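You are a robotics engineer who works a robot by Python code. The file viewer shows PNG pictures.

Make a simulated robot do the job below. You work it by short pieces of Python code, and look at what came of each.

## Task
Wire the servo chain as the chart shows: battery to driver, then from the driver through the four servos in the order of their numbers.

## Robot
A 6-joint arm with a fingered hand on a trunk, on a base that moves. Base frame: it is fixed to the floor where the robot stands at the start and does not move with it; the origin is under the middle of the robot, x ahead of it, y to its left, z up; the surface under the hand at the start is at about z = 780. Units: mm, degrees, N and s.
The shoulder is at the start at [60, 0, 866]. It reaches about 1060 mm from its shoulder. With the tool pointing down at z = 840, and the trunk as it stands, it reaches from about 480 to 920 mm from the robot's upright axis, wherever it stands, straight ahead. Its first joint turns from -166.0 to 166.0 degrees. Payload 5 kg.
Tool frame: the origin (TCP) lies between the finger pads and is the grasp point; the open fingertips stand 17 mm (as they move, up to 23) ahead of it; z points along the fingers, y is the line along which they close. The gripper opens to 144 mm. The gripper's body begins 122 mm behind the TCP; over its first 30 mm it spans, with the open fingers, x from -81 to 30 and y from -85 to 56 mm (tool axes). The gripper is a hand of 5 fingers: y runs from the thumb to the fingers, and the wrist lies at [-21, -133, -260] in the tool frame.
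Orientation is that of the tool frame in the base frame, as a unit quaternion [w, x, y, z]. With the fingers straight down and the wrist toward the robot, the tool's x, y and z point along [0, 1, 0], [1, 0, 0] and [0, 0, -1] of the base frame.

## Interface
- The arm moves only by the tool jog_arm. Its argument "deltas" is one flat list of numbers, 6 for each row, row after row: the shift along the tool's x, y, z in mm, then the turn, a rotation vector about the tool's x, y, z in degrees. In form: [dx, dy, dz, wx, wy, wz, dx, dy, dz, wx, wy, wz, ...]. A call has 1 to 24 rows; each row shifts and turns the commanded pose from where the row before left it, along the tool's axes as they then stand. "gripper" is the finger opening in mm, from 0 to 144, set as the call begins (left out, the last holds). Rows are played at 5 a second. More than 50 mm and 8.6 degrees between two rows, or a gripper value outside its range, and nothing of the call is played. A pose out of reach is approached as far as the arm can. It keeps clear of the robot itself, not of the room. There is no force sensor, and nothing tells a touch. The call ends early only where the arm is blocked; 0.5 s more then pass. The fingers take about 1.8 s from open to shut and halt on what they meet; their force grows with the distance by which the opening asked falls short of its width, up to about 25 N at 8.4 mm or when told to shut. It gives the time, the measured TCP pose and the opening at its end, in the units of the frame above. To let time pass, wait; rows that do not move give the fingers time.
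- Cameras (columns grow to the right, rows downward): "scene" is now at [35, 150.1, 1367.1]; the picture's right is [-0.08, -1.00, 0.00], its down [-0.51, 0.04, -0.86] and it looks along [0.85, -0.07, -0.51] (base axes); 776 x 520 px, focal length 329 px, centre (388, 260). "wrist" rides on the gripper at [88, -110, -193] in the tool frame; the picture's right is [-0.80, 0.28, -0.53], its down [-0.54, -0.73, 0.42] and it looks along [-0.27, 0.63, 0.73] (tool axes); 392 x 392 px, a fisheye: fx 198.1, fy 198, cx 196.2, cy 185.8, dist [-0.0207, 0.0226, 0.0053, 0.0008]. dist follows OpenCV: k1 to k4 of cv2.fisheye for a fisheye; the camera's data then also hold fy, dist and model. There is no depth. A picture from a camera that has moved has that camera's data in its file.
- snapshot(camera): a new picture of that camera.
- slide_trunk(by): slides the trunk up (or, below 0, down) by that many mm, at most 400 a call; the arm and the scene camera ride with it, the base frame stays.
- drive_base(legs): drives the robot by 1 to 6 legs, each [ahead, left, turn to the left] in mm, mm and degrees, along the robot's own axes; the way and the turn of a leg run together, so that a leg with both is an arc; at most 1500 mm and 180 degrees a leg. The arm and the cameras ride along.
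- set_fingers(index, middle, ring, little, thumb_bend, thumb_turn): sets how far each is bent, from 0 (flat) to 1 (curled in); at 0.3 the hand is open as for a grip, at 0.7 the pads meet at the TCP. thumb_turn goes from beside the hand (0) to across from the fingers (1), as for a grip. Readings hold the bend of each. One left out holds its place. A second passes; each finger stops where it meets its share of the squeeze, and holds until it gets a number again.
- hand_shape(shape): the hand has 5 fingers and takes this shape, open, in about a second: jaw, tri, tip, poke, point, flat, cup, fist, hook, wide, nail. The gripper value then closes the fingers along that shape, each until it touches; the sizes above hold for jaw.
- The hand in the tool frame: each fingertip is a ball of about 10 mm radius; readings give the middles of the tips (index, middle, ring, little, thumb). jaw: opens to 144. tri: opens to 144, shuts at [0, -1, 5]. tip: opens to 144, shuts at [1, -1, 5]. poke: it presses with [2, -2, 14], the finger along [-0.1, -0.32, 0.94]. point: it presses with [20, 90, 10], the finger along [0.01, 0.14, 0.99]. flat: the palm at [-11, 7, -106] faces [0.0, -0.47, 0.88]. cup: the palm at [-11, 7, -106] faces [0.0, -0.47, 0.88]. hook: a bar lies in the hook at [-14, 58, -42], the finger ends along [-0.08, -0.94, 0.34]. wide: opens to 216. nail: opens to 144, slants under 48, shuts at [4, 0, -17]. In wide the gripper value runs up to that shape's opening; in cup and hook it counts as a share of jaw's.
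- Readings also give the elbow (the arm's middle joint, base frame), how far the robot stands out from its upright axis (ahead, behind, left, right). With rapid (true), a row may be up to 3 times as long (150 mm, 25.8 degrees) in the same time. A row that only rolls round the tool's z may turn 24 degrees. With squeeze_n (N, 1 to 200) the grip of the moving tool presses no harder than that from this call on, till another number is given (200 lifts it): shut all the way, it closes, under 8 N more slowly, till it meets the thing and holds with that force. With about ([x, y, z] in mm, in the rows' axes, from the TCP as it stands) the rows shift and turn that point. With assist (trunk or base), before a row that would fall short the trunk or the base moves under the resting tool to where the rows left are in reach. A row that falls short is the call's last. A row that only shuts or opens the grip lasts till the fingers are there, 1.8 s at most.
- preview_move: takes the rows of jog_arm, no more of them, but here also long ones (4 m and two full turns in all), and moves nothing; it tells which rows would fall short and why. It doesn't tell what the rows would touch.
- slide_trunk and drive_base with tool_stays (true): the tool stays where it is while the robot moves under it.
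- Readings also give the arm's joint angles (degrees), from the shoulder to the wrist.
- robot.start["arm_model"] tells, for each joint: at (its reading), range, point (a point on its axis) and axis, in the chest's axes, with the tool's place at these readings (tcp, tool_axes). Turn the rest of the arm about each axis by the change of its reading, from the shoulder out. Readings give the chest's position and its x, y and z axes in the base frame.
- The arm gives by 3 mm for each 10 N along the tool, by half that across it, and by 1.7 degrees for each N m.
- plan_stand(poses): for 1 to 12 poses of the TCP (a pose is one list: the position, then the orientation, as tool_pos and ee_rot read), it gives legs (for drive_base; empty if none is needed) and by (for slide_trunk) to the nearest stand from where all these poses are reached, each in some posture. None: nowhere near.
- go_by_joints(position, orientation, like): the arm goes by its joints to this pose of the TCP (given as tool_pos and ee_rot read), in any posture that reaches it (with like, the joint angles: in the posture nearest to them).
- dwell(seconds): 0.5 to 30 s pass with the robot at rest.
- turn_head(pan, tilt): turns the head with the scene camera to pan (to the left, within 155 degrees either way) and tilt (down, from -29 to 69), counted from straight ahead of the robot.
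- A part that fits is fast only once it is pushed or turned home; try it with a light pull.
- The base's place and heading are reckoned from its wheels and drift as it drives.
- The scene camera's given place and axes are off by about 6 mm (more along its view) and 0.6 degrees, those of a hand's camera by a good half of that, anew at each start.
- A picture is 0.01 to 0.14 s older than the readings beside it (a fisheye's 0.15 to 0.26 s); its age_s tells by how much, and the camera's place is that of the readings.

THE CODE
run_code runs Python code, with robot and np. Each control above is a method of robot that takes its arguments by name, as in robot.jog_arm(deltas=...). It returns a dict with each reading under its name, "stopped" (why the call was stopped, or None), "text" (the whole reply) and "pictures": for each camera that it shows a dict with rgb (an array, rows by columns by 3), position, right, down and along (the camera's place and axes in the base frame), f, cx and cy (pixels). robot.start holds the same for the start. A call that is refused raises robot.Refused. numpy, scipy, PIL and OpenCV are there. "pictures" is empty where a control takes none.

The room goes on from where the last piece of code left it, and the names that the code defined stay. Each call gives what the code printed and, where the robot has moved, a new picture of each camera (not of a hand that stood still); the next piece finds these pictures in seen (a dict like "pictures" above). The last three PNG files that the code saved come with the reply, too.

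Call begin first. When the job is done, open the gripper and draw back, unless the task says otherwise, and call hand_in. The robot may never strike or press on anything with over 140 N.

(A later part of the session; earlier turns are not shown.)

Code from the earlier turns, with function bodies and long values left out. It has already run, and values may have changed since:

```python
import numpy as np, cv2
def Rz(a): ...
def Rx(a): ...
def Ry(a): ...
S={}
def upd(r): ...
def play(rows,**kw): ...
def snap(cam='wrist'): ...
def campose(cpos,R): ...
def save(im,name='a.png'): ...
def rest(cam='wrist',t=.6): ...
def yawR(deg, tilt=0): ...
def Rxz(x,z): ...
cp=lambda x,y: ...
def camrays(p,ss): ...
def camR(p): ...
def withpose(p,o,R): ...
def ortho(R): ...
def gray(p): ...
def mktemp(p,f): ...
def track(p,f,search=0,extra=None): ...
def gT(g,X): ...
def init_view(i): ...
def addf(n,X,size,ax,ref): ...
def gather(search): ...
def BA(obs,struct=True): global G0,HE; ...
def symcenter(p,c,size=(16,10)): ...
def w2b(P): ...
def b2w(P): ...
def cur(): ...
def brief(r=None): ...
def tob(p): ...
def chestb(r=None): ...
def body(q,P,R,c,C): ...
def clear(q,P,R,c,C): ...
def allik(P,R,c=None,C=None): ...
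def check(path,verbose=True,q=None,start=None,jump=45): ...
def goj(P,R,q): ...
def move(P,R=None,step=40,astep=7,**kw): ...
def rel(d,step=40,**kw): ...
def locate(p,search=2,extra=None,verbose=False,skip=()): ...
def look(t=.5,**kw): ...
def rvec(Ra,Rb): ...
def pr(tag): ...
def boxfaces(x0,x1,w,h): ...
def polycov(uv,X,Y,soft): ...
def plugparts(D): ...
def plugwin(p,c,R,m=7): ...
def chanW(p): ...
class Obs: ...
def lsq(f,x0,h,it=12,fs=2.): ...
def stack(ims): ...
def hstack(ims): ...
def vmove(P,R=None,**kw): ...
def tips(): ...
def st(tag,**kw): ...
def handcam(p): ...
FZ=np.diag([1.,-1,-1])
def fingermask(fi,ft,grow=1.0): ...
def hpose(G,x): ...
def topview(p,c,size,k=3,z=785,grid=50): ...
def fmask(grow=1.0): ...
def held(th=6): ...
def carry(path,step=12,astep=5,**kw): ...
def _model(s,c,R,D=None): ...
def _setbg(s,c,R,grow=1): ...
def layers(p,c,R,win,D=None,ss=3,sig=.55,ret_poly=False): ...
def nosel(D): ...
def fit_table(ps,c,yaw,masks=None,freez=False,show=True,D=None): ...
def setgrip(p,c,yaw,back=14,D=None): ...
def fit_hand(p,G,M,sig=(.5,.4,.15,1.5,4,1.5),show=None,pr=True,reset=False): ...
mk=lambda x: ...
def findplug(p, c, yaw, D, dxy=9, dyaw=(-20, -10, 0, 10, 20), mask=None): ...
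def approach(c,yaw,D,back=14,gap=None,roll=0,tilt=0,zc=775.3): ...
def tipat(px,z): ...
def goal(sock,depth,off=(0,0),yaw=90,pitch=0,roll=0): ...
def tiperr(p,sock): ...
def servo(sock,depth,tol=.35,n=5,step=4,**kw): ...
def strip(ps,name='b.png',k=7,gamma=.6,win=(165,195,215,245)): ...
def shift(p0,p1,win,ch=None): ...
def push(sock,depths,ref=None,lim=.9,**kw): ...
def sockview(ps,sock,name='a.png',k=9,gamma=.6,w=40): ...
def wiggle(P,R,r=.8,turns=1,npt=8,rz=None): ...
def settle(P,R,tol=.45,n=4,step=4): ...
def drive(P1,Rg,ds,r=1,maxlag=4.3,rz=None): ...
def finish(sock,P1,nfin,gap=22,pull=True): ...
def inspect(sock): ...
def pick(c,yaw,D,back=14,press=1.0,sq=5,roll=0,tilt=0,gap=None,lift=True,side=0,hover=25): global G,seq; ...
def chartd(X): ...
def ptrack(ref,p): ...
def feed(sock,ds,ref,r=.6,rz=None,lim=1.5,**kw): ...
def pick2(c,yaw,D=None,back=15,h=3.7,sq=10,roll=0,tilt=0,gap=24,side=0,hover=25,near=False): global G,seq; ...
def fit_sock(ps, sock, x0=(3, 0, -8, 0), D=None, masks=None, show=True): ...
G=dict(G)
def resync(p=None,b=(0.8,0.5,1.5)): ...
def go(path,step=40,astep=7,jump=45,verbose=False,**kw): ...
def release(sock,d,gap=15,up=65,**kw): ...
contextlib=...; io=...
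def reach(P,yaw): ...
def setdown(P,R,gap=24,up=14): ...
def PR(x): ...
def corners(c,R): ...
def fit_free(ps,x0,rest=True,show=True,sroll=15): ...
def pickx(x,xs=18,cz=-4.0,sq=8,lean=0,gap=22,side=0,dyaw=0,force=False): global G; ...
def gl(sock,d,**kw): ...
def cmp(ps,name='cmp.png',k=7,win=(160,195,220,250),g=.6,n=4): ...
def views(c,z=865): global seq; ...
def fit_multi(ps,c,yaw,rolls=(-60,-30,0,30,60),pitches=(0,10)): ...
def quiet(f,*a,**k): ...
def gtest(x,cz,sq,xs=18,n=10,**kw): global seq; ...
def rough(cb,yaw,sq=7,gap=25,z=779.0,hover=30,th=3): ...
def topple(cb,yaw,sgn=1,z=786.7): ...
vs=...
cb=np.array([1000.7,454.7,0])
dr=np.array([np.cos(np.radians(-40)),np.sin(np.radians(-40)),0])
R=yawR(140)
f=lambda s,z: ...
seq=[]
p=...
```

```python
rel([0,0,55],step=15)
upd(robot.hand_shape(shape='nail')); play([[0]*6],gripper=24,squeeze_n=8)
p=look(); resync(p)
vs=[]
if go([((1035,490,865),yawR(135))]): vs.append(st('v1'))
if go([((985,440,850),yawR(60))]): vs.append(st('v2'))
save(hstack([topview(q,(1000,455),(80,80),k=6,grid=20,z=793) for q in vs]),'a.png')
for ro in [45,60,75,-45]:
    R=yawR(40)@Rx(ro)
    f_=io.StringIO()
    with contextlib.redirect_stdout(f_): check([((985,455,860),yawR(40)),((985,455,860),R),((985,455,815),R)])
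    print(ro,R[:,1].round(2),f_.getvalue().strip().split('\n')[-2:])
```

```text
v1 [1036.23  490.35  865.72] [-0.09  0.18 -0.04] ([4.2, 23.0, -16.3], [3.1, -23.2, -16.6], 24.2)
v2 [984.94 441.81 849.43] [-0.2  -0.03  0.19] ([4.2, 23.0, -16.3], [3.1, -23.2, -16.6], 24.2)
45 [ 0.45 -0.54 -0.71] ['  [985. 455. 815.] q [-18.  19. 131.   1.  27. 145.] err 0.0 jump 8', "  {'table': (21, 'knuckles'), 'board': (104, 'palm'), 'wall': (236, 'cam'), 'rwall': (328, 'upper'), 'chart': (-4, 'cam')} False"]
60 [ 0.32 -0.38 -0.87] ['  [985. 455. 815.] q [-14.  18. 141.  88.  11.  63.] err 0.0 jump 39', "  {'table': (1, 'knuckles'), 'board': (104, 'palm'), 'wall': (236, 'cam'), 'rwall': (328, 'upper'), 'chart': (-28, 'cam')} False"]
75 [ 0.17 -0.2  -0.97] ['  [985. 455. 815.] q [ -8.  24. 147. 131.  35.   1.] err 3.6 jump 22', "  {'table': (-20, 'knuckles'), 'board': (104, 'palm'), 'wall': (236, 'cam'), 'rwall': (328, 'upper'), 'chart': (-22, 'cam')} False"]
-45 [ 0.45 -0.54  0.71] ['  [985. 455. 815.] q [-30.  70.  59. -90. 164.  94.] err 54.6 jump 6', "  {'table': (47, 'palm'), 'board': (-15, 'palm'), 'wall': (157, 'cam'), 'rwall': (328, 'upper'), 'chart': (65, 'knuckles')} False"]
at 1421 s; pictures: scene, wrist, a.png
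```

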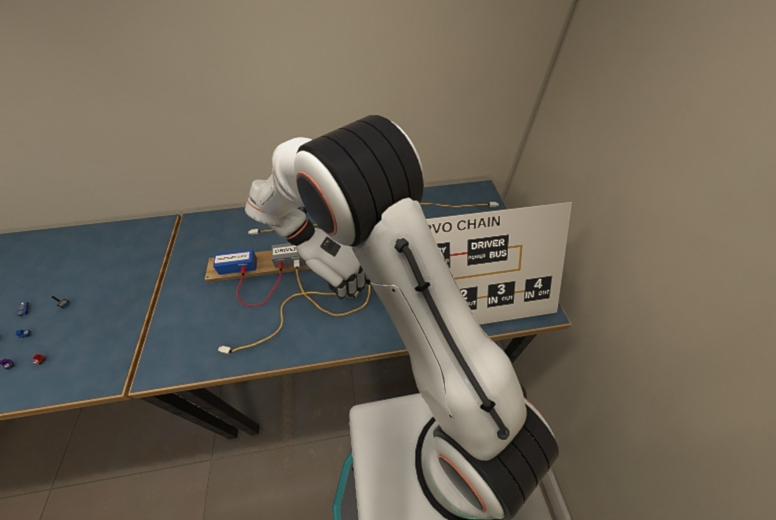

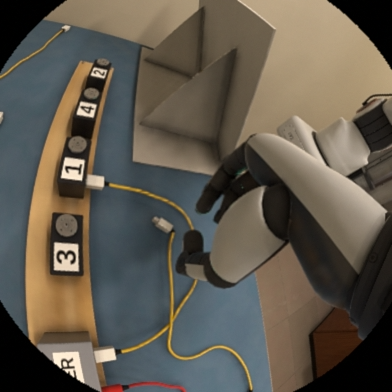

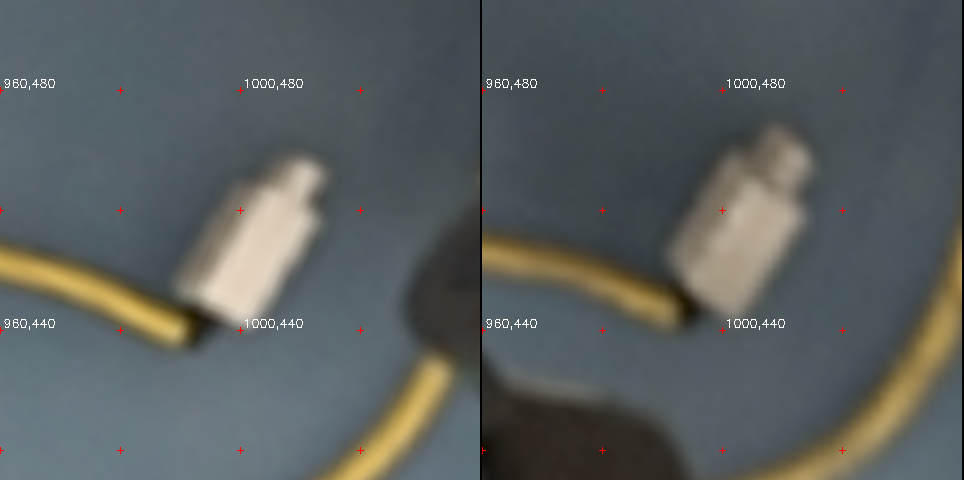

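```python
def ck(path,**kw):
    f_=io.StringIO()
    with contextlib.redirect_stdout(f_): ok=check(path,True,**kw)
    L=f_.getvalue().strip().split('\n'); return ok,L
for (u,n,y) in [(940,460,0),(940,470,15),(920,470,25),(930,480,-10)]:
    path=[((u,n,850),yawR(max(y,10)))]+[((u,n,850),yawR(y)@Rx(ro)) for ro in (25,50,62,75)]+[((u,n,835),yawR(y)@Rx(75))]
    ok,L=ck(path,jump=70); print(u,n,y,ok); print('\n'.join(L[2:]))
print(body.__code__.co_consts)
```

```text
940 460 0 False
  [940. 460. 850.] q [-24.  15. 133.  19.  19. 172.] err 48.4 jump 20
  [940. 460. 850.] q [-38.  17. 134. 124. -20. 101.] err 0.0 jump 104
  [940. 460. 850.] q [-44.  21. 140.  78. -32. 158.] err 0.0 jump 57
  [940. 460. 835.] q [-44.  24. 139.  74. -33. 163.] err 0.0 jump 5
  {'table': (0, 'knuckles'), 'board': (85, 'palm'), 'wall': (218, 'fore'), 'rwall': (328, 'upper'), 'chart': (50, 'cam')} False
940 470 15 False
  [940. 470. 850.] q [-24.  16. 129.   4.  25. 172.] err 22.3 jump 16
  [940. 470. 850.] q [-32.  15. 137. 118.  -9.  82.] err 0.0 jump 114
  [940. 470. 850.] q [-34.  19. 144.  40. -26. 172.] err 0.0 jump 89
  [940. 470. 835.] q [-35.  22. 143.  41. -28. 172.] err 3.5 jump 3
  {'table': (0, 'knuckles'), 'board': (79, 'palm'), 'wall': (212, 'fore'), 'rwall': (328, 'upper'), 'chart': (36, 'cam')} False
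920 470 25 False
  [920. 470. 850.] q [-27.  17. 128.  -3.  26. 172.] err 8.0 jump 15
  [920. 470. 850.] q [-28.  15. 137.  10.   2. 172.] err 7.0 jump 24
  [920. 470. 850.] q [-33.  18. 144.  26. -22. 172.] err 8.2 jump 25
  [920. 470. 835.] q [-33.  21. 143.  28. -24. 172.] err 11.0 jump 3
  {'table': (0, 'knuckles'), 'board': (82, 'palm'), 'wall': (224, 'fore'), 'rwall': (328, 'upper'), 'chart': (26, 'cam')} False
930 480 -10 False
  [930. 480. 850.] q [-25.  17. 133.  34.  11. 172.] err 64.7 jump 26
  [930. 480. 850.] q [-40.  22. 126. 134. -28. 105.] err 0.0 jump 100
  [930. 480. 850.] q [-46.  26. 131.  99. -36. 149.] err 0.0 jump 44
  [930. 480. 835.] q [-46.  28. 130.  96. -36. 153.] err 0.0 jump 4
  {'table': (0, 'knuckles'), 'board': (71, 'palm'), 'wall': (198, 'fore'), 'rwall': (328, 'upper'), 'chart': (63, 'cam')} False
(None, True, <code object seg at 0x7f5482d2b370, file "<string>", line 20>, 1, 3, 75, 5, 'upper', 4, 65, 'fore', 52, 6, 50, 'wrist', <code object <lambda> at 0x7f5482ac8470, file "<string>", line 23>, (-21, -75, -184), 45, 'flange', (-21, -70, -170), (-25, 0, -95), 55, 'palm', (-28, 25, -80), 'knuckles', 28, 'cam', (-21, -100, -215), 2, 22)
at 1421 s; pictures: none, as the robot has not moved
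```

```python
for (u,n,y) in [(900,470,55),(880,440,70),(900,490,40),(900,360,70),(880,380,50)]:
    path=[((u,n,850),yawR(y))]+[((u,n,850),yawR(y)@Rx(ro)) for ro in (25,50,62,72)]+[((u,n,835),yawR(y)@Rx(72))]
    ok,L=ck(path,jump=70); print(u,n,y,ok); print('\n'.join(L[2:]))
```

```text
900 470 55 False
  [900. 470. 850.] q [-24.  18. 126.   8.  30. 128.] err 0.0 jump 15
  [900. 470. 850.] q [-19.  18. 133.  56.  19.  83.] err 0.0 jump 48
  [900. 470. 850.] q [-16.  20. 138. 101.  26.  31.] err 0.0 jump 51
  [900. 470. 835.] q [-16.  23. 138. 106.  27.  25.] err 0.0 jump 6
  {'table': (3, 'knuckles'), 'board': (89, 'palm'), 'wall': (226, 'cam'), 'rwall': (328, 'upper'), 'chart': (8, 'cam')} False
880 440 70 False
  [880. 440. 850.] q [-24.  18. 127.  12.  32. 109.] err 0.0 jump 17
  [880. 440. 850.] q [-18.  18. 133.  51.  27.  69.] err 0.0 jump 40
  [880. 440. 850.] q [-13.  21. 136.  79.  33.  34.] err 0.0 jump 36
  [880. 440. 835.] q [-13.  24. 136.  83.  33.  29.] err 0.0 jump 5
  {'table': (3, 'knuckles'), 'board': (113, 'palm'), 'wall': (264, 'cam'), 'rwall': (328, 'upper'), 'chart': (30, 'wrist')} False
900 490 40 False
  [900. 490. 850.] q [-26.  20. 123.   0.  28. 153.] err 0.0 jump 14
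  [900. 490. 850.] q [-24.  18. 133.  50.   9. 112.] err 0.0 jump 50
  [900. 490. 850.] q [-23.  20. 139. 137.  18.  19.] err 0.0 jump 93
  [900. 490. 835.] q [-23.  23. 138. 141.  20.  13.] err 0.0 jump 5
  {'table': (3, 'knuckles'), 'board': (72, 'palm'), 'wall': (201, 'cam'), 'rwall': (328, 'upper'), 'chart': (13, 'cam')} False
900 360 70 False
  [900. 360. 850.] q [-27.   8. 141.  16.  27. 110.] err 0.0 jump 20
  [900. 360. 850.] q [-20.   9. 147.  63.  23.  59.] err 0.0 jump 51
  [900. 360. 850.] q [-12.  15. 147.  81.  34.  28.] err 11.0 jump 31
  [900. 360. 835.] q [-12.  18. 147.  88.  34.  21.] err 9.3 jump 7
  {'table': (3, 'knuckles'), 'board': (147, 'palm'), 'wall': (304, 'cam'), 'rwall': (328, 'upper'), 'chart': (11, 'cam')} False
880 380 50 False
  [880. 380. 850.] q [-34.  10. 138.   4.  23. 150.] err 0.0 jump 14
  [880. 380. 850.] q [-31.   9. 147.  86.   9.  73.] err 0.0 jump 81
  [880. 380. 850.] q [-28.  13. 147. 117.  18.  33.] err 21.9 jump 40
  [880. 380. 835.] q [-28.  16. 147. 127.  21.  22.] err 20.3 jump 11
  {'table': (3, 'knuckles'), 'board': (128, 'palm'), 'wall': (276, 'cam'), 'rwall': (328, 'upper'), 'chart': (48, 'cam')} False
at 1421 s; pictures: none, as the robot has not moved
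```

```python
cb=np.array([1003.3,453.2,0]); a_=np.radians(-34); dr=np.array([np.cos(a_),np.sin(a_),0]); R=yawR(146)@Rx(-40)
f=lambda s,z: cb+dr*s+[0,0,z+10.5]-R@np.array([3.2,1,3.8])
ok,L=ck([((1000,460,880),yawR(100)),((1000,460,880),yawR(146)),(f(1.5,830),R),(f(1.5,792),R),(f(14,787),R)]); print(ok,'\n'.join(L))
```

```text
True [1000.  460.  880.] q [-34.  25. 111. -59.  78. 114.] err 0.0 jump 4
  [1000.  460.  880.] q [-31.  12. 130. -74.  45. 105.] err 0.0 jump 7
  [1005.  448.  843.] q [ -53.   39.  133. -118.   92.  144.] err 0.0 jump 15
  [1005.  448.  805.] q [ -53.   46.  130. -119.   92.  148.] err 0.0 jump 7
  [1016.  441.  800.] q [ -52.   46.  132. -120.   92.  150.] err 0.0 jump 2
  {'table': (37, 'palm'), 'board': (93, 'knuckles'), 'wall': (262, 'cam'), 'rwall': (328, 'upper'), 'chart': (24, 'knuckles')} True
at 1421 s; pictures: none, as the robot has not moved
```

```python
seq=[]
if go([((1000,460,880),yawR(100)),((1000,460,880),yawR(146))]):
    upd(robot.hand_shape(shape='poke')); upd(robot.dwell(seconds=1))
    if go([(f(1.5,825)-S['bias'],R)]):
        p=st('hov'); S['bias']=p['Pv']-S['cmd'][0]; print(p['nf'])
        vmove(f(1.5,801),step=6); p=st('pre'); S['bias']=p['Pv']-S['cmd'][0]
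        for z in [796,794,792.5]:
            vmove(f(1.5,z),step=1.5); p=st('z%.1f'%z); print('   lag',(p['Pv']-f(1.5,z)).round(2))
cmp(seq[1:],win=(150,170,230,250),k=5,n=5)
```

```text
hov [1003.86  447.03  836.01] [-0.36  0.3   0.15] ([5.2, -12.0, -0.8], [23.2, 5.5, -50.4], 0.0)
6
pre [1007.33  448.09  812.68] [-0.47  0.32 -0.01] ([5.2, -12.0, -0.8], [23.2, 5.5, -50.4], 0.0)
z796.0 [1004.17  447.65  809.27] [-0.37  0.46  0.11] ([4.3, -8.9, 1.3], [21.7, 3.7, -50.6], 0.0)
   lag [-1.23 -0.26  0.5 ]
z794.0 [1004.71  448.66  806.77] [-0.34  0.39  0.11] ([3.4, 0.3, 5.2], [9.0, -4.5, -58.4], 0.0)
   lag [-0.69  0.75  0.01]
z792.5 [1003.73  447.07  806.02] [-0.37  0.34  0.08] ([3.4, 0.3, 5.2], [9.0, -4.5, -58.4], 0.0)
   lag [-1.67 -0.84  0.75]
at 1436 s; pictures: scene, wrist, cmp.png
```

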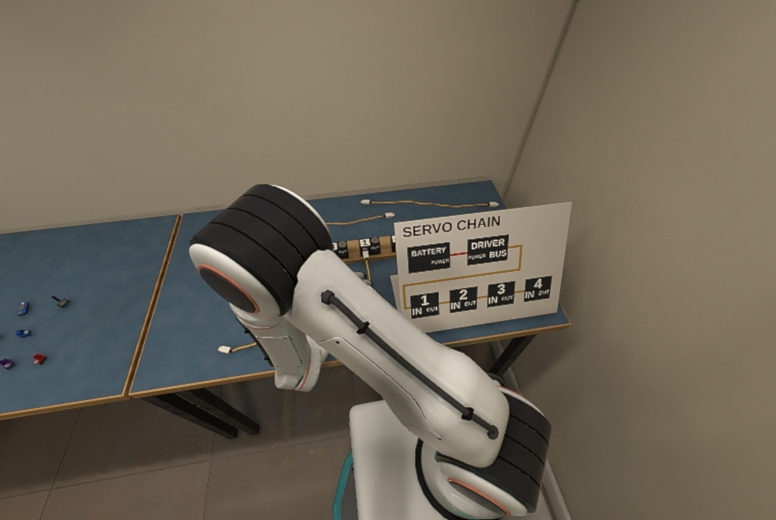

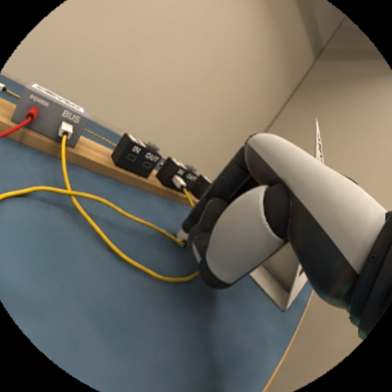

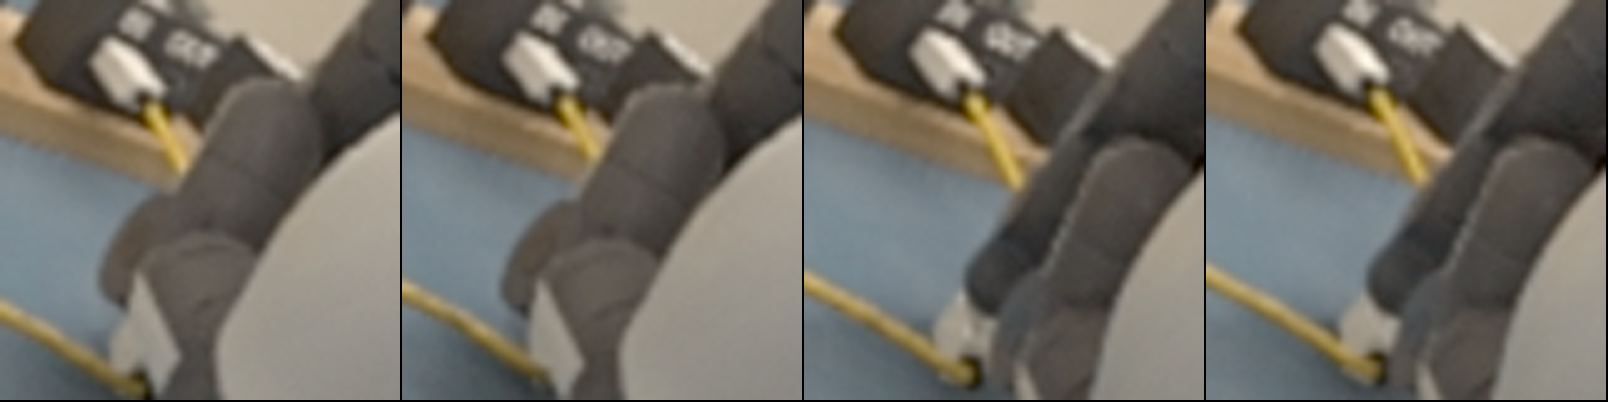

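```python
S['bias']=S['bias']+np.array([-1.2,0,0])
seq=[]
for s,z in [(1.5,791.7),(5,791.8),(9,791.8),(14,791.0),(18,789)]:
    vmove(f(s,z),step=1.5); p=st('s%.1f'%s); print('   lag',(p['Pv']-f(s,z)).round(2))
vmove(f(18,815),step=6); st('up')
cmp(seq,win=(150,190,230,270),k=4,n=6)
```

```text
s1.5 [1005.33  448.3   805.09] [-0.29  0.4   0.11] ([3.4, 0.3, 5.2], [9.0, -4.5, -58.4], 0.0)
   lag [-0.07  0.39  0.63]
s5.0 [1007.9   446.12  805.57] [-0.3   0.38  0.19] ([3.4, 0.3, 5.2], [9.0, -4.5, -58.4], 0.0)
   lag [-0.41  0.17  1.  ]
s9.0 [1011.28  444.28  805.93] [-0.27  0.45 -0.08] ([3.6, -1.2, 3.5], [8.5, -5.4, -58.9], 0.0)
   lag [-0.34  0.56  1.36]
s14.0 [1015.44  440.94  804.62] [-0.39  0.32  0.06] ([2.9, 1.8, 5.1], [9.2, -3.6, -57.3], 0.0)
   lag [-0.32  0.02  0.85]
s18.0 [1019.11  439.26  802.98] [-0.23  0.29  0.06] ([3.4, -0.3, 4.2], [9.1, -4.1, -58.1], 0.0)
   lag [0.03 0.57 1.21]
up [1018.83  439.39  829.06] [-0.37  0.34  0.04] ([3.3, 0.9, 4.8], [9.1, -4.1, -58.1], 0.0)
at 1445 s; pictures: scene, wrist, cmp.png
```

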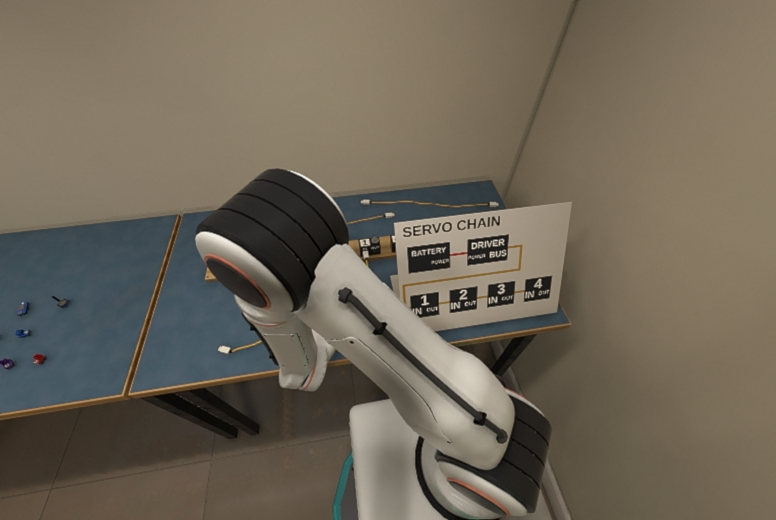

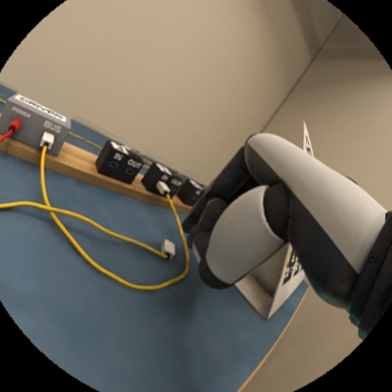

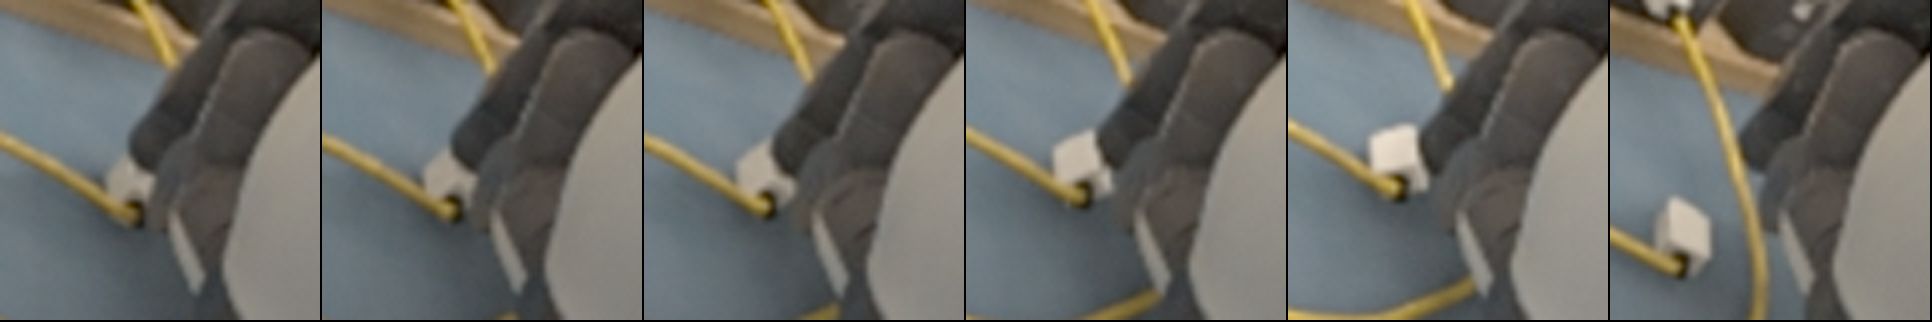

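```python
seq=[]
vmove(f(8,800),step=6); p=st('pre'); S['bias']=p['Pv']-S['cmd'][0]
for s,z in [(8.5,793),(11,789.5),(13,786.3)]:
    vmove(f(s,z),step=1.5); p=st('s%.1f'%s); print('   lag',(p['Pv']-f(s,z)).round(2))
upd(robot.dwell(seconds=3))
vmove(f(13,792),step=1.5); vmove(f(13,815),step=6); st('up')
cmp(seq,win=(150,190,230,270),k=4.5,n=6)
```

```text
pre [1010.62  443.49  812.85] [-0.35  0.4   0.12] ([3.3, 0.9, 4.8], [9.1, -4.1, -58.1], 0.0)
s8.5 [1011.9   446.68  805.59] [-0.39  0.32  0.09] ([3.3, 0.9, 4.8], [9.1, -4.1, -58.1], 0.0)
   lag [ 0.7   2.68 -0.18]
s11.0 [1012.56  444.25  802.78] [-0.44  0.33  0.09] ([3.3, 0.9, 4.8], [9.1, -4.1, -58.1], 0.0)
   lag [-0.72  1.65  0.51]
s13.0 [1013.59  443.26  800.55] [-0.26  0.52  0.07] ([3.1, 0.1, 5.6], [9.1, -4.1, -58.1], 0.0)
   lag [-1.35  1.77  1.48]
up [1014.35  442.42  827.36] [-0.41  0.41  0.06] ([3.6, 1.3, 3.9], [9.1, -4.1, -58.1], 0.0)
at 1457 s; pictures: scene, wrist, cmp.png
```

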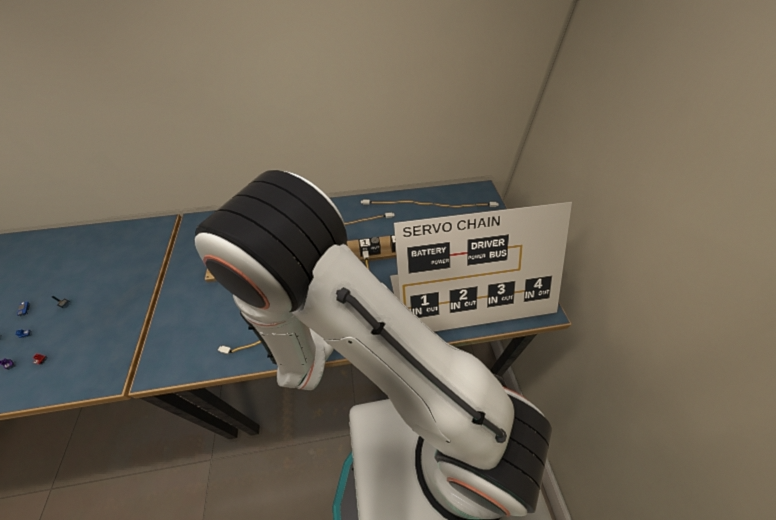

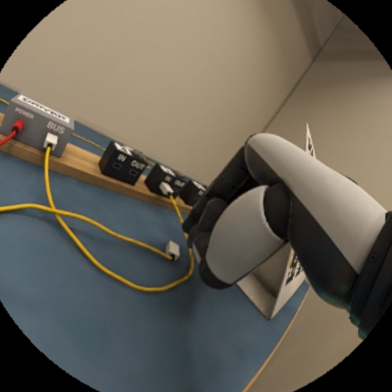

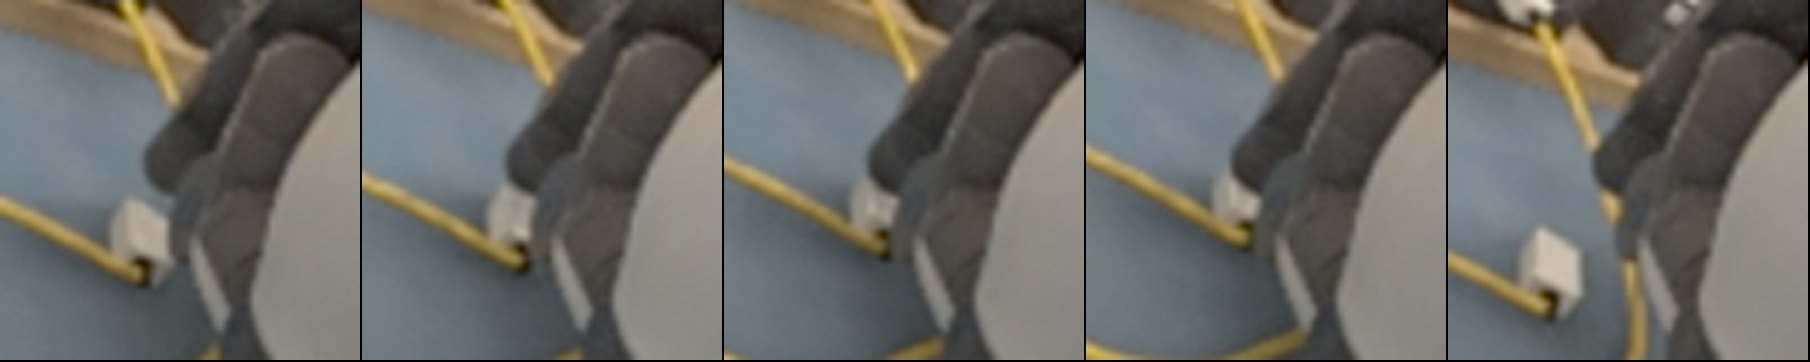

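```python
vs=[seq[-1]]
if go([((1010,455,880),yawR(146))]):
    upd(robot.hand_shape(shape='nail')); play([[0]*6],gripper=24,squeeze_n=8)
    p=look(); resync(p); vs=[]
    if go([((1040,490,865),yawR(135))]): vs.append(st('v1'))
    if go([((1000,440,850),yawR(90))]): vs.append(st('v2'))
    if go([((995,435,830),yawR(55))]): vs.append(st('v3'))
    save(hstack([topview(q,(1008,450),(80,80),k=6,grid=20,z=785) for q in vs]),'a.png')
```

```text
v1 [1040.18  490.51  865.27] [0.33 0.07 0.22] ([3.0, 22.8, -16.2], [2.7, -23.3, -18.4], 24.6)
v2 [1000.5   440.43  851.36] [-0.17 -0.16  0.06] ([3.0, 22.8, -16.2], [2.7, -23.3, -18.4], 24.6)
v3 [995.83 435.99 830.65] [-0.17 -0.15  0.28] ([3.0, 22.8, -16.2], [2.7, -23.3, -18.4], 24.6)
at 1469 s; pictures: scene, wrist, a.png
```

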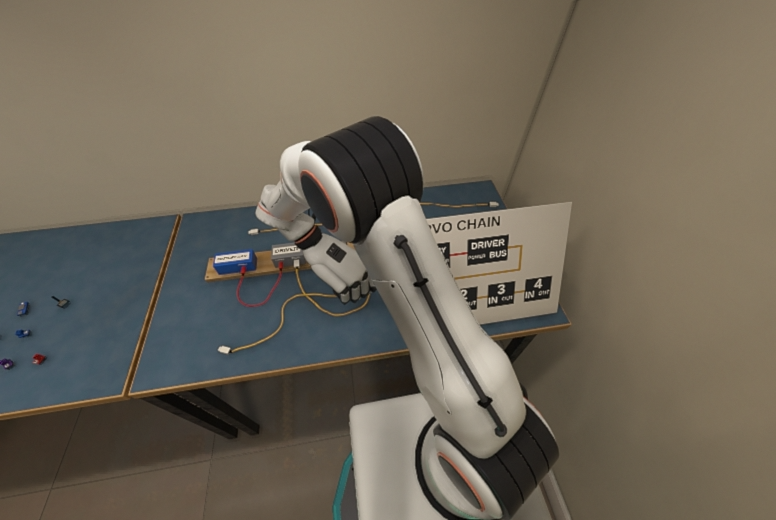

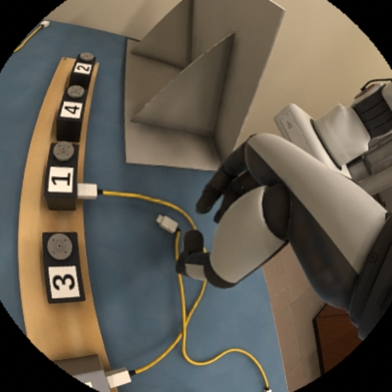

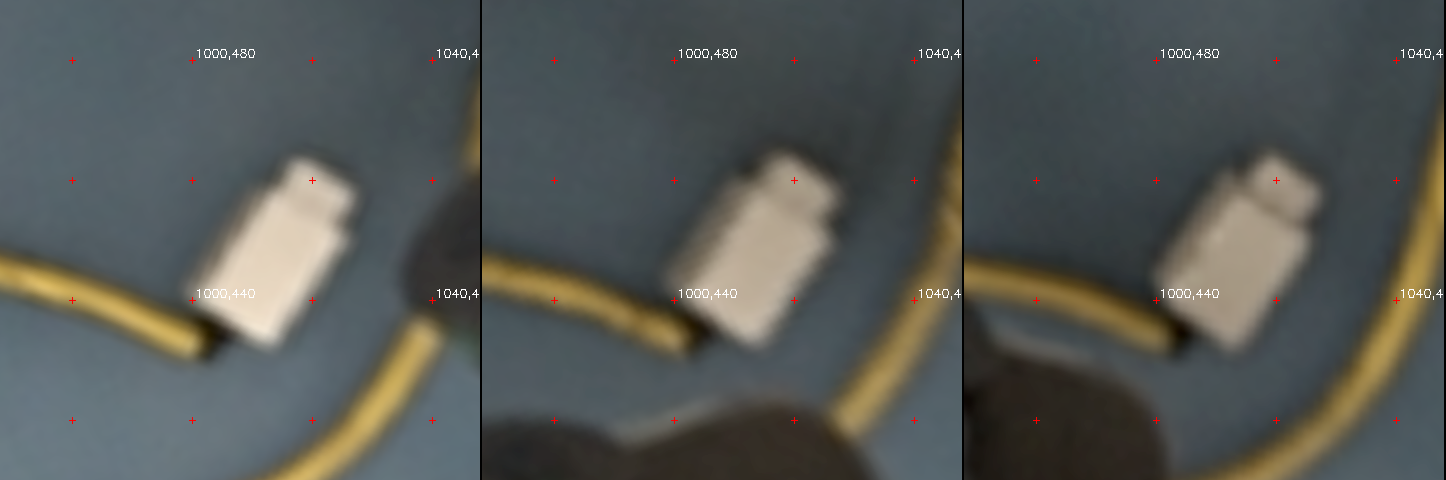

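```python
xf=fit_multi(vs,(1018,454),56,rolls=(0,20,35),pitches=(0,))
```

```text
0 0 [ 1.0194e+03  4.5490e+02  7.8310e+02  5.5200e+01  1.0000e-01 -2.3000e+00] 0.0495
20 0 [1019.4  454.9  783.1   55.2    0.    -2.3] 0.0495
35 0 [1.0196e+03 4.5480e+02 7.8370e+02 5.5700e+01 3.0000e-01 2.5000e+01] 0.0781
free [ 1.01938e+03  4.54940e+02  7.83140e+02  5.52200e+01  1.00000e-02
 -2.29000e+00] zmin 778.86
at 1469 s; pictures: f.png
```

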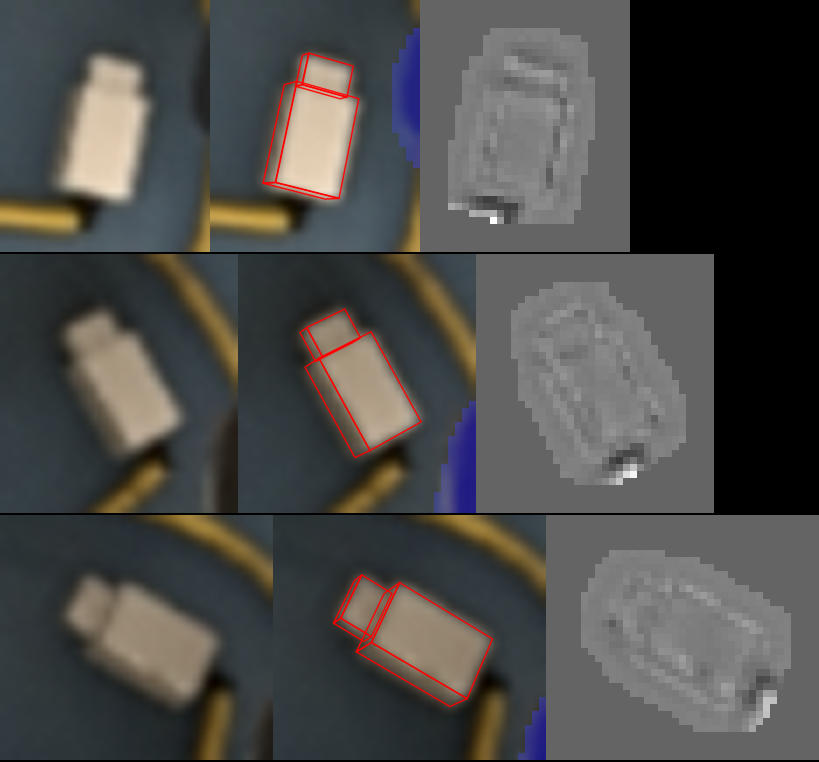

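```python
xf[4]=0; xf[5]=0; xf[2]=783.1
seq=[]
res=pickx(xf,xs=18,cz=-5.2,sq=10,gap=21)
print(res); brief()
cmp(seq[-4:])
```

```text
blade low corner z 781.7
hov [1009.86  439.98  812.17] [-0.21 -0.15  0.15] ([3.8, 21.5, -15.2], [2.6, -22.0, -17.7], 20.6)
pre [1009.28  439.58  784.19] [-0.15 -0.18  0.14] ([3.7, 21.1, -15.6], [2.6, -22.0, -17.7], 22.9)
down [ 0.24 -0.37 -0.3 ]
shut [1010.07  439.15  778.01] [-0.14 -0.16  0.12] ([5.0, 12.7, -15.0], [3.2, -16.4, -18.0], 7.4)
grip [18.29 -1.3  -5.1 ] tip0 [25.29 -1.28 -5.1 ]
  hand [ 0.33  0.01  0.09 -0.71 -2.97  2.22] tip [25.57 -2.11 -6.28] px [179.77 216.49] [184.79 219.51] rms 4.0 con 61
up [1010.04  439.66  791.96] [-0.21 -0.16  0.14] ([5.0, 12.7, -15.0], [3.2, -16.4, -18.0], 6.5)
  hand [ 0.87  0.36  0.03 -0.21 -0.    1.71] tip [26.15 -2.27 -5.14] px [178.83 216.65] [183.98 219.61] rms 4.5 con 59
True
t 1479.4 P [1011.4  439.1  791.7] q [-27.4, 42.2, 0.0, 97.7, -42.7, 88.8, 136.0] gap 6.5 stop None
at 1479 s; pictures: scene, wrist, cmp.png
```

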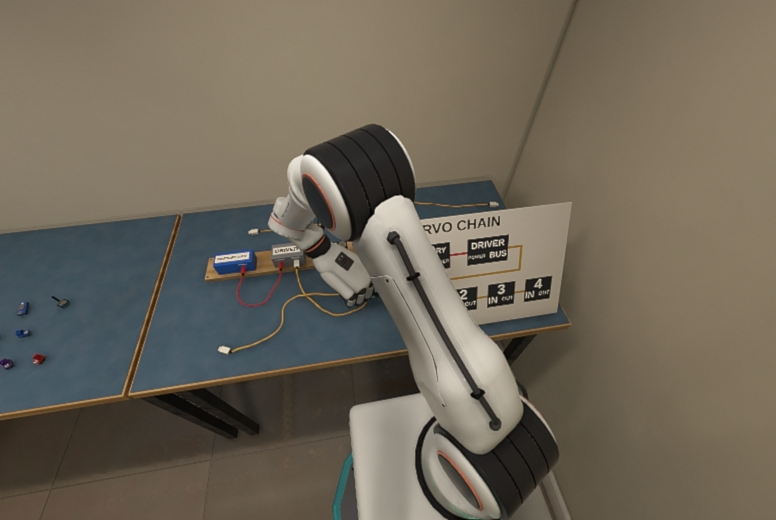

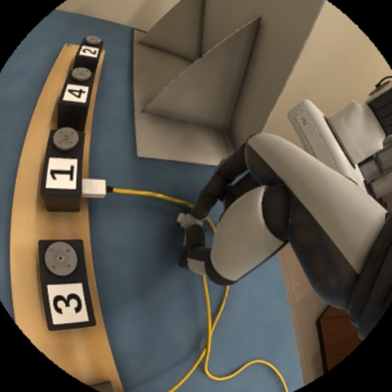

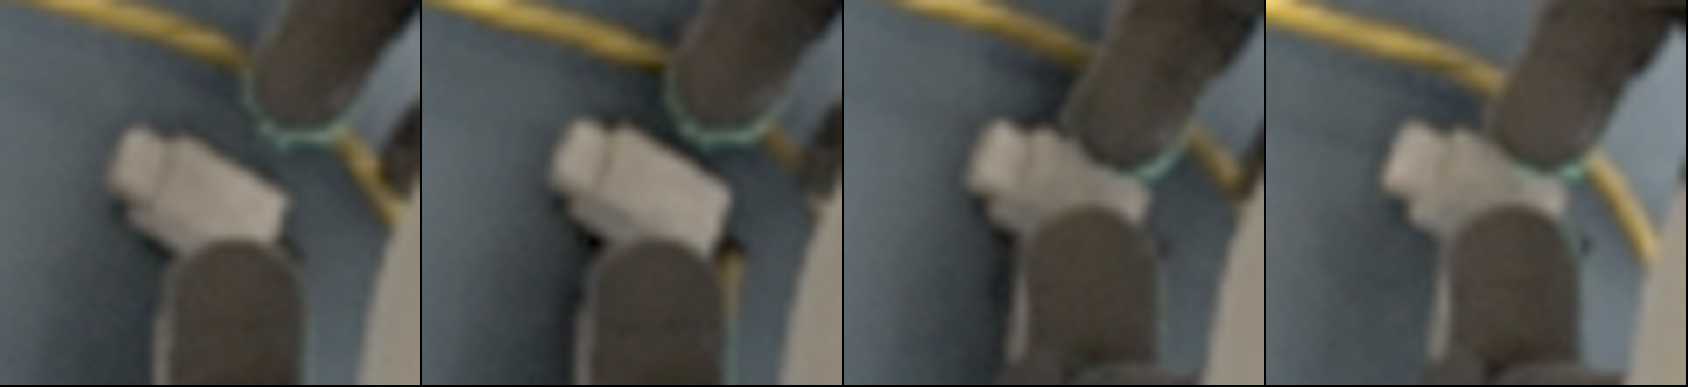

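```python
S['th']=3
ZT0=-4.9
G['T']=tipat(G['px0'],ZT0); Rfit=G['R'].copy(); RG=Rz(-0.5)@Ry(0.5)@FZ
Pg,Rg=gl('2I',-6); print(G['T'],Pg)
path=[((1010,455,830),yawR(62)),((1015,530,868),yawR(80)),((1060,549,868),Rg),((Pg[0],549,868),Rg),((Pg[0],Pg[1],850),Rg)]
print(check([(np.array(P)-S['bias'],R) for P,R in path+[(Pg,Rg)]]))
seq=[]
if carry(path,step=10,astep=3):
    p=st('mid'); S['bias']=p['Pv']-S['cmd'][0]; fit_hand(p,G,G['M']); print(G['px']-G['px0'])
    s_=snap('scene')
    cmp(seq[-1:])
    save(topview(s_,(950,420),(400,280),k=2.5),'b.png')
```

```text
[26.07107125 -2.13188057 -4.9       ] [1237.90428927  535.86955088  811.47785039]
  [1010.  454.  829.] q [-28.  38.  98. -47.  92. 130.] err 0.0 jump 6
  [1015.  529.  867.] q [-27.  39.  91. -57.  92. 113.] err 0.0 jump 8
  [1060.  548.  867.] q [-23.  36.  95. -60.  83. 109.] err 0.0 jump 9
  [1238.  548.  867.] q [ -5.  30. 105. -63.  69. 105.] err 0.0 jump 5
  [1238.  535.  849.] q [ -5.  31. 108. -64.  66. 109.] err 0.0 jump 4
  [1238.  535.  811.] q [ -5.  35. 107. -65.  63. 113.] err 0.0 jump 5
  {'table': (59, 'knuckles'), 'board': (13, 'knuckles'), 'wall': (192, 'cam'), 'rwall': (239, 'knuckles'), 'chart': (9, 'palm')} True
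True
mid [1238.44  536.22  850.38] [ 0.33 -0.21  0.11] ([5.0, 12.7, -15.0], [3.2, -16.4, -18.0], 6.5)
  hand [ 0.69  0.2  -0.05  2.29  1.12  3.5 ] tip [25.94 -2.78 -4.68] px [178.64 217.23] [183.9  219.99] rms 3.7 con 24
[-0.18499031  0.58064275]
at 1490 s; pictures: scene, wrist, cmp.png, b.png
```

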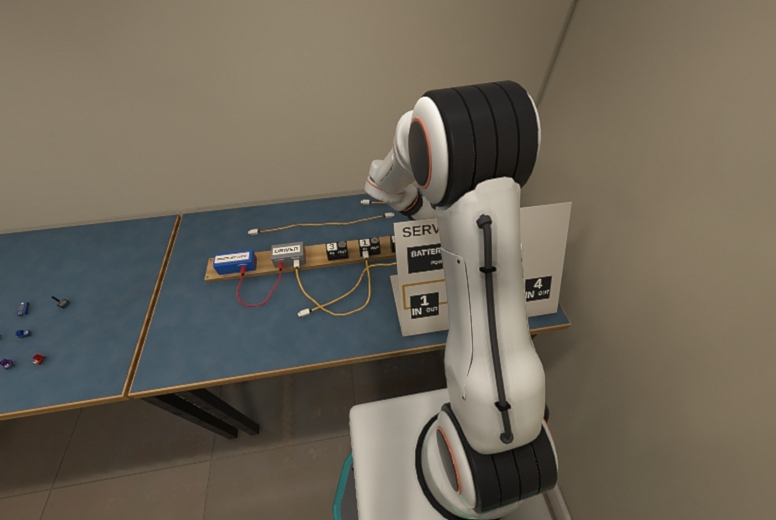

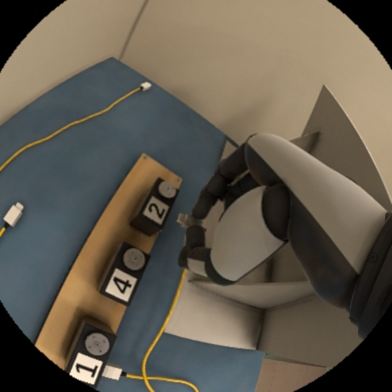

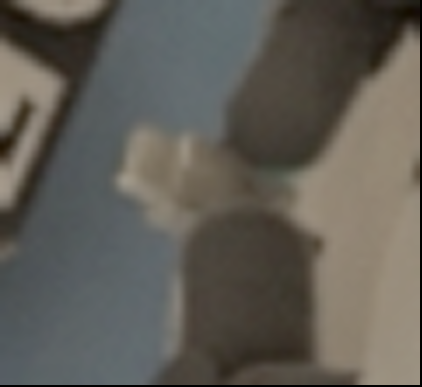

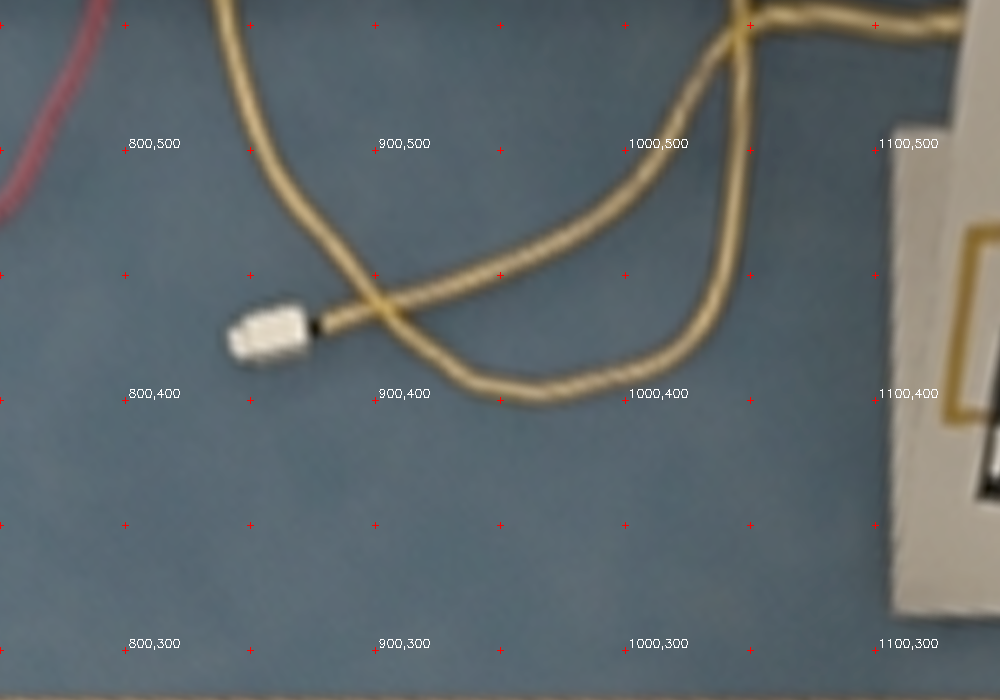

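```python
G['T']=tipat(np.array([178.7,217.0]),ZT0); G['R']=RG.copy(); print(G['T'])
pm=seq[-1]; seq=[]
if carry([goal('2I',-6)],step=6):
    p=st('front'); S['bias']=p['Pv']-S['cmd'][0]
    ref=servo('2I',-4,tol=.4,n=5,step=2)
    r=feed('2I',[-2,-1,0,1,2,3],ref,r=0,lim=1.0)
    print(r)
    cmp(seq,n=4)
    sockview(seq[-5:],'2I','b.png')
```

```text
[26.05234361 -2.6060408  -4.9       ]
front [1239.48  536.16  810.77] [ 0.21 -0.14  0.12] ([5.0, 12.7, -15.0], [3.2, -16.4, -18.0], 6.5)
depth -4 tip [-0.22 -3.71 -0.19] rot [ 0.18 -0.14  0.1 ] tries 0 nf 2 ([5.0, 12.7, -15.0], [3.2, -16.4, -18.0], 6.5)
 d -2 tip [-1.08 -3.05  0.11] tail px [0.01 0.05] index [ 0.01 -0.07] gap 6.5
 d -1 tip [-0.75 -1.29 -0.55] tail px [0.77 0.14] index [ 0.07 -0.2 ] gap 6.6
 d 0 tip [-0.82 -0.09 -0.14] tail px [0.91 0.09] index [ 0.03 -0.22] gap 6.6
 d 1 tip [-0.2   0.52 -0.03] tail px [0.81 0.04] index [-0.02 -0.26] gap 6.6
 d 2 tip [0.06 0.89 0.16] tail px [1.05 0.05] index [-0.01  0.01] gap 6.6
blocked
False
at 1500 s; pictures: scene, wrist, cmp.png, b.png
```

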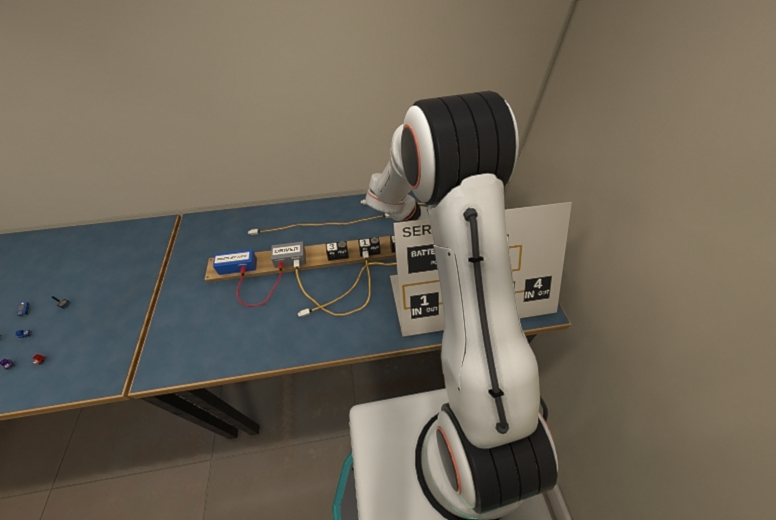

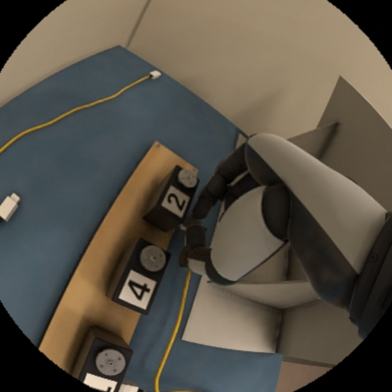

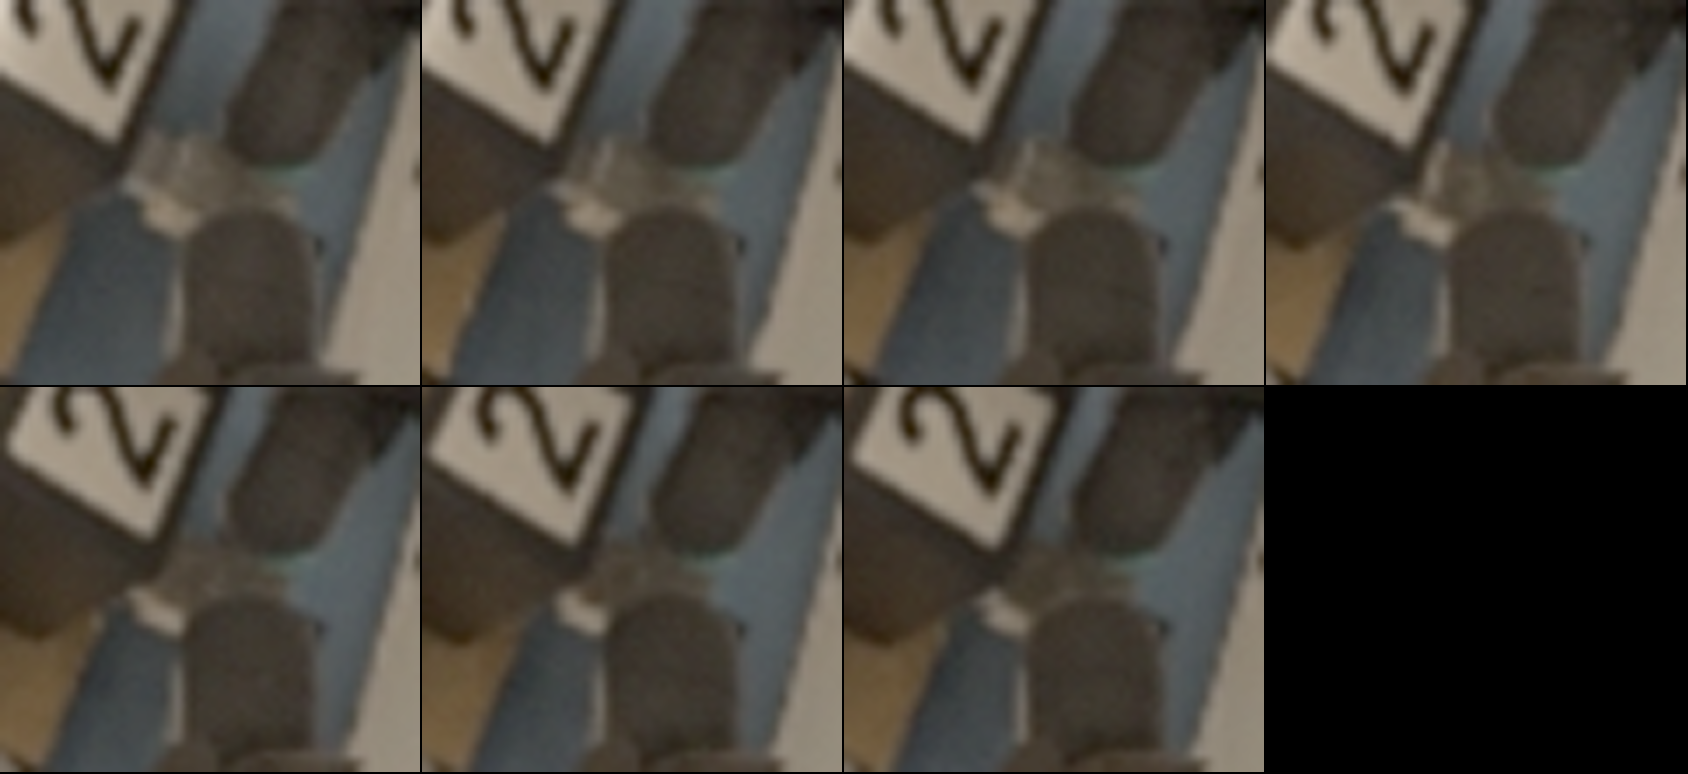

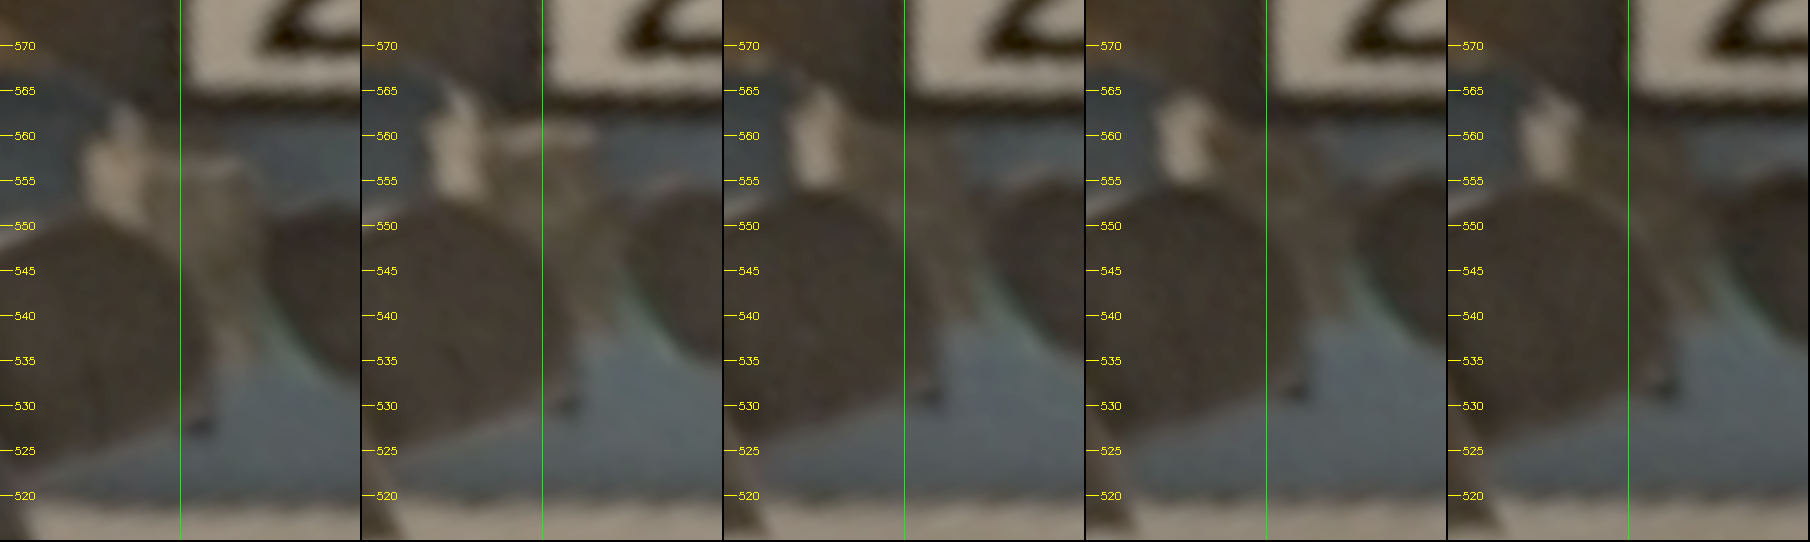

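```python
seq=[]
vmove(*goal('2I',-1),step=1); vmove(*goal('2I',-7),step=2)
rel([0,0,36],step=6); p=st('up')
G['R']=Rfit.copy(); G['x']=np.array([.7,.2,0,0,0,7.])
fit_hand(p,G,G['M'],sig=(1,1,.2,2,2,8)); px1=G['px'].copy()
fit_hand(p,G,G['M'],sig=(1,1,.2,2,8,8),show='f.png')
cmp([pm,p],k=10)
```

```text
up [1237.63  534.27  847.12] [ 0.25 -0.2   0.11] ([5.0, 12.7, -15.0], [3.2, -16.4, -18.0], 6.6)
  hand [ 1.46  1.66 -0.05 -0.97  4.73  8.76] tip [26.44 -6.13 -3.32] px [176.7  219.79] [182.31 221.92] rms 4.8 con 32
Traceback (most recent call last):
  File "code200", line 6, in <module>
    fit_hand(p,G,G['M'],sig=(1,1,.2,2,8,8),show='f.png')
    ~~~~~~~~^^^^^^^^^^^^^^^^^^^^^^^^^^^^^^^^^^^^^^^^^^^^
AttributeError: 'str' object has no attribute 'append'
at 1504 s; pictures: scene, wrist
```

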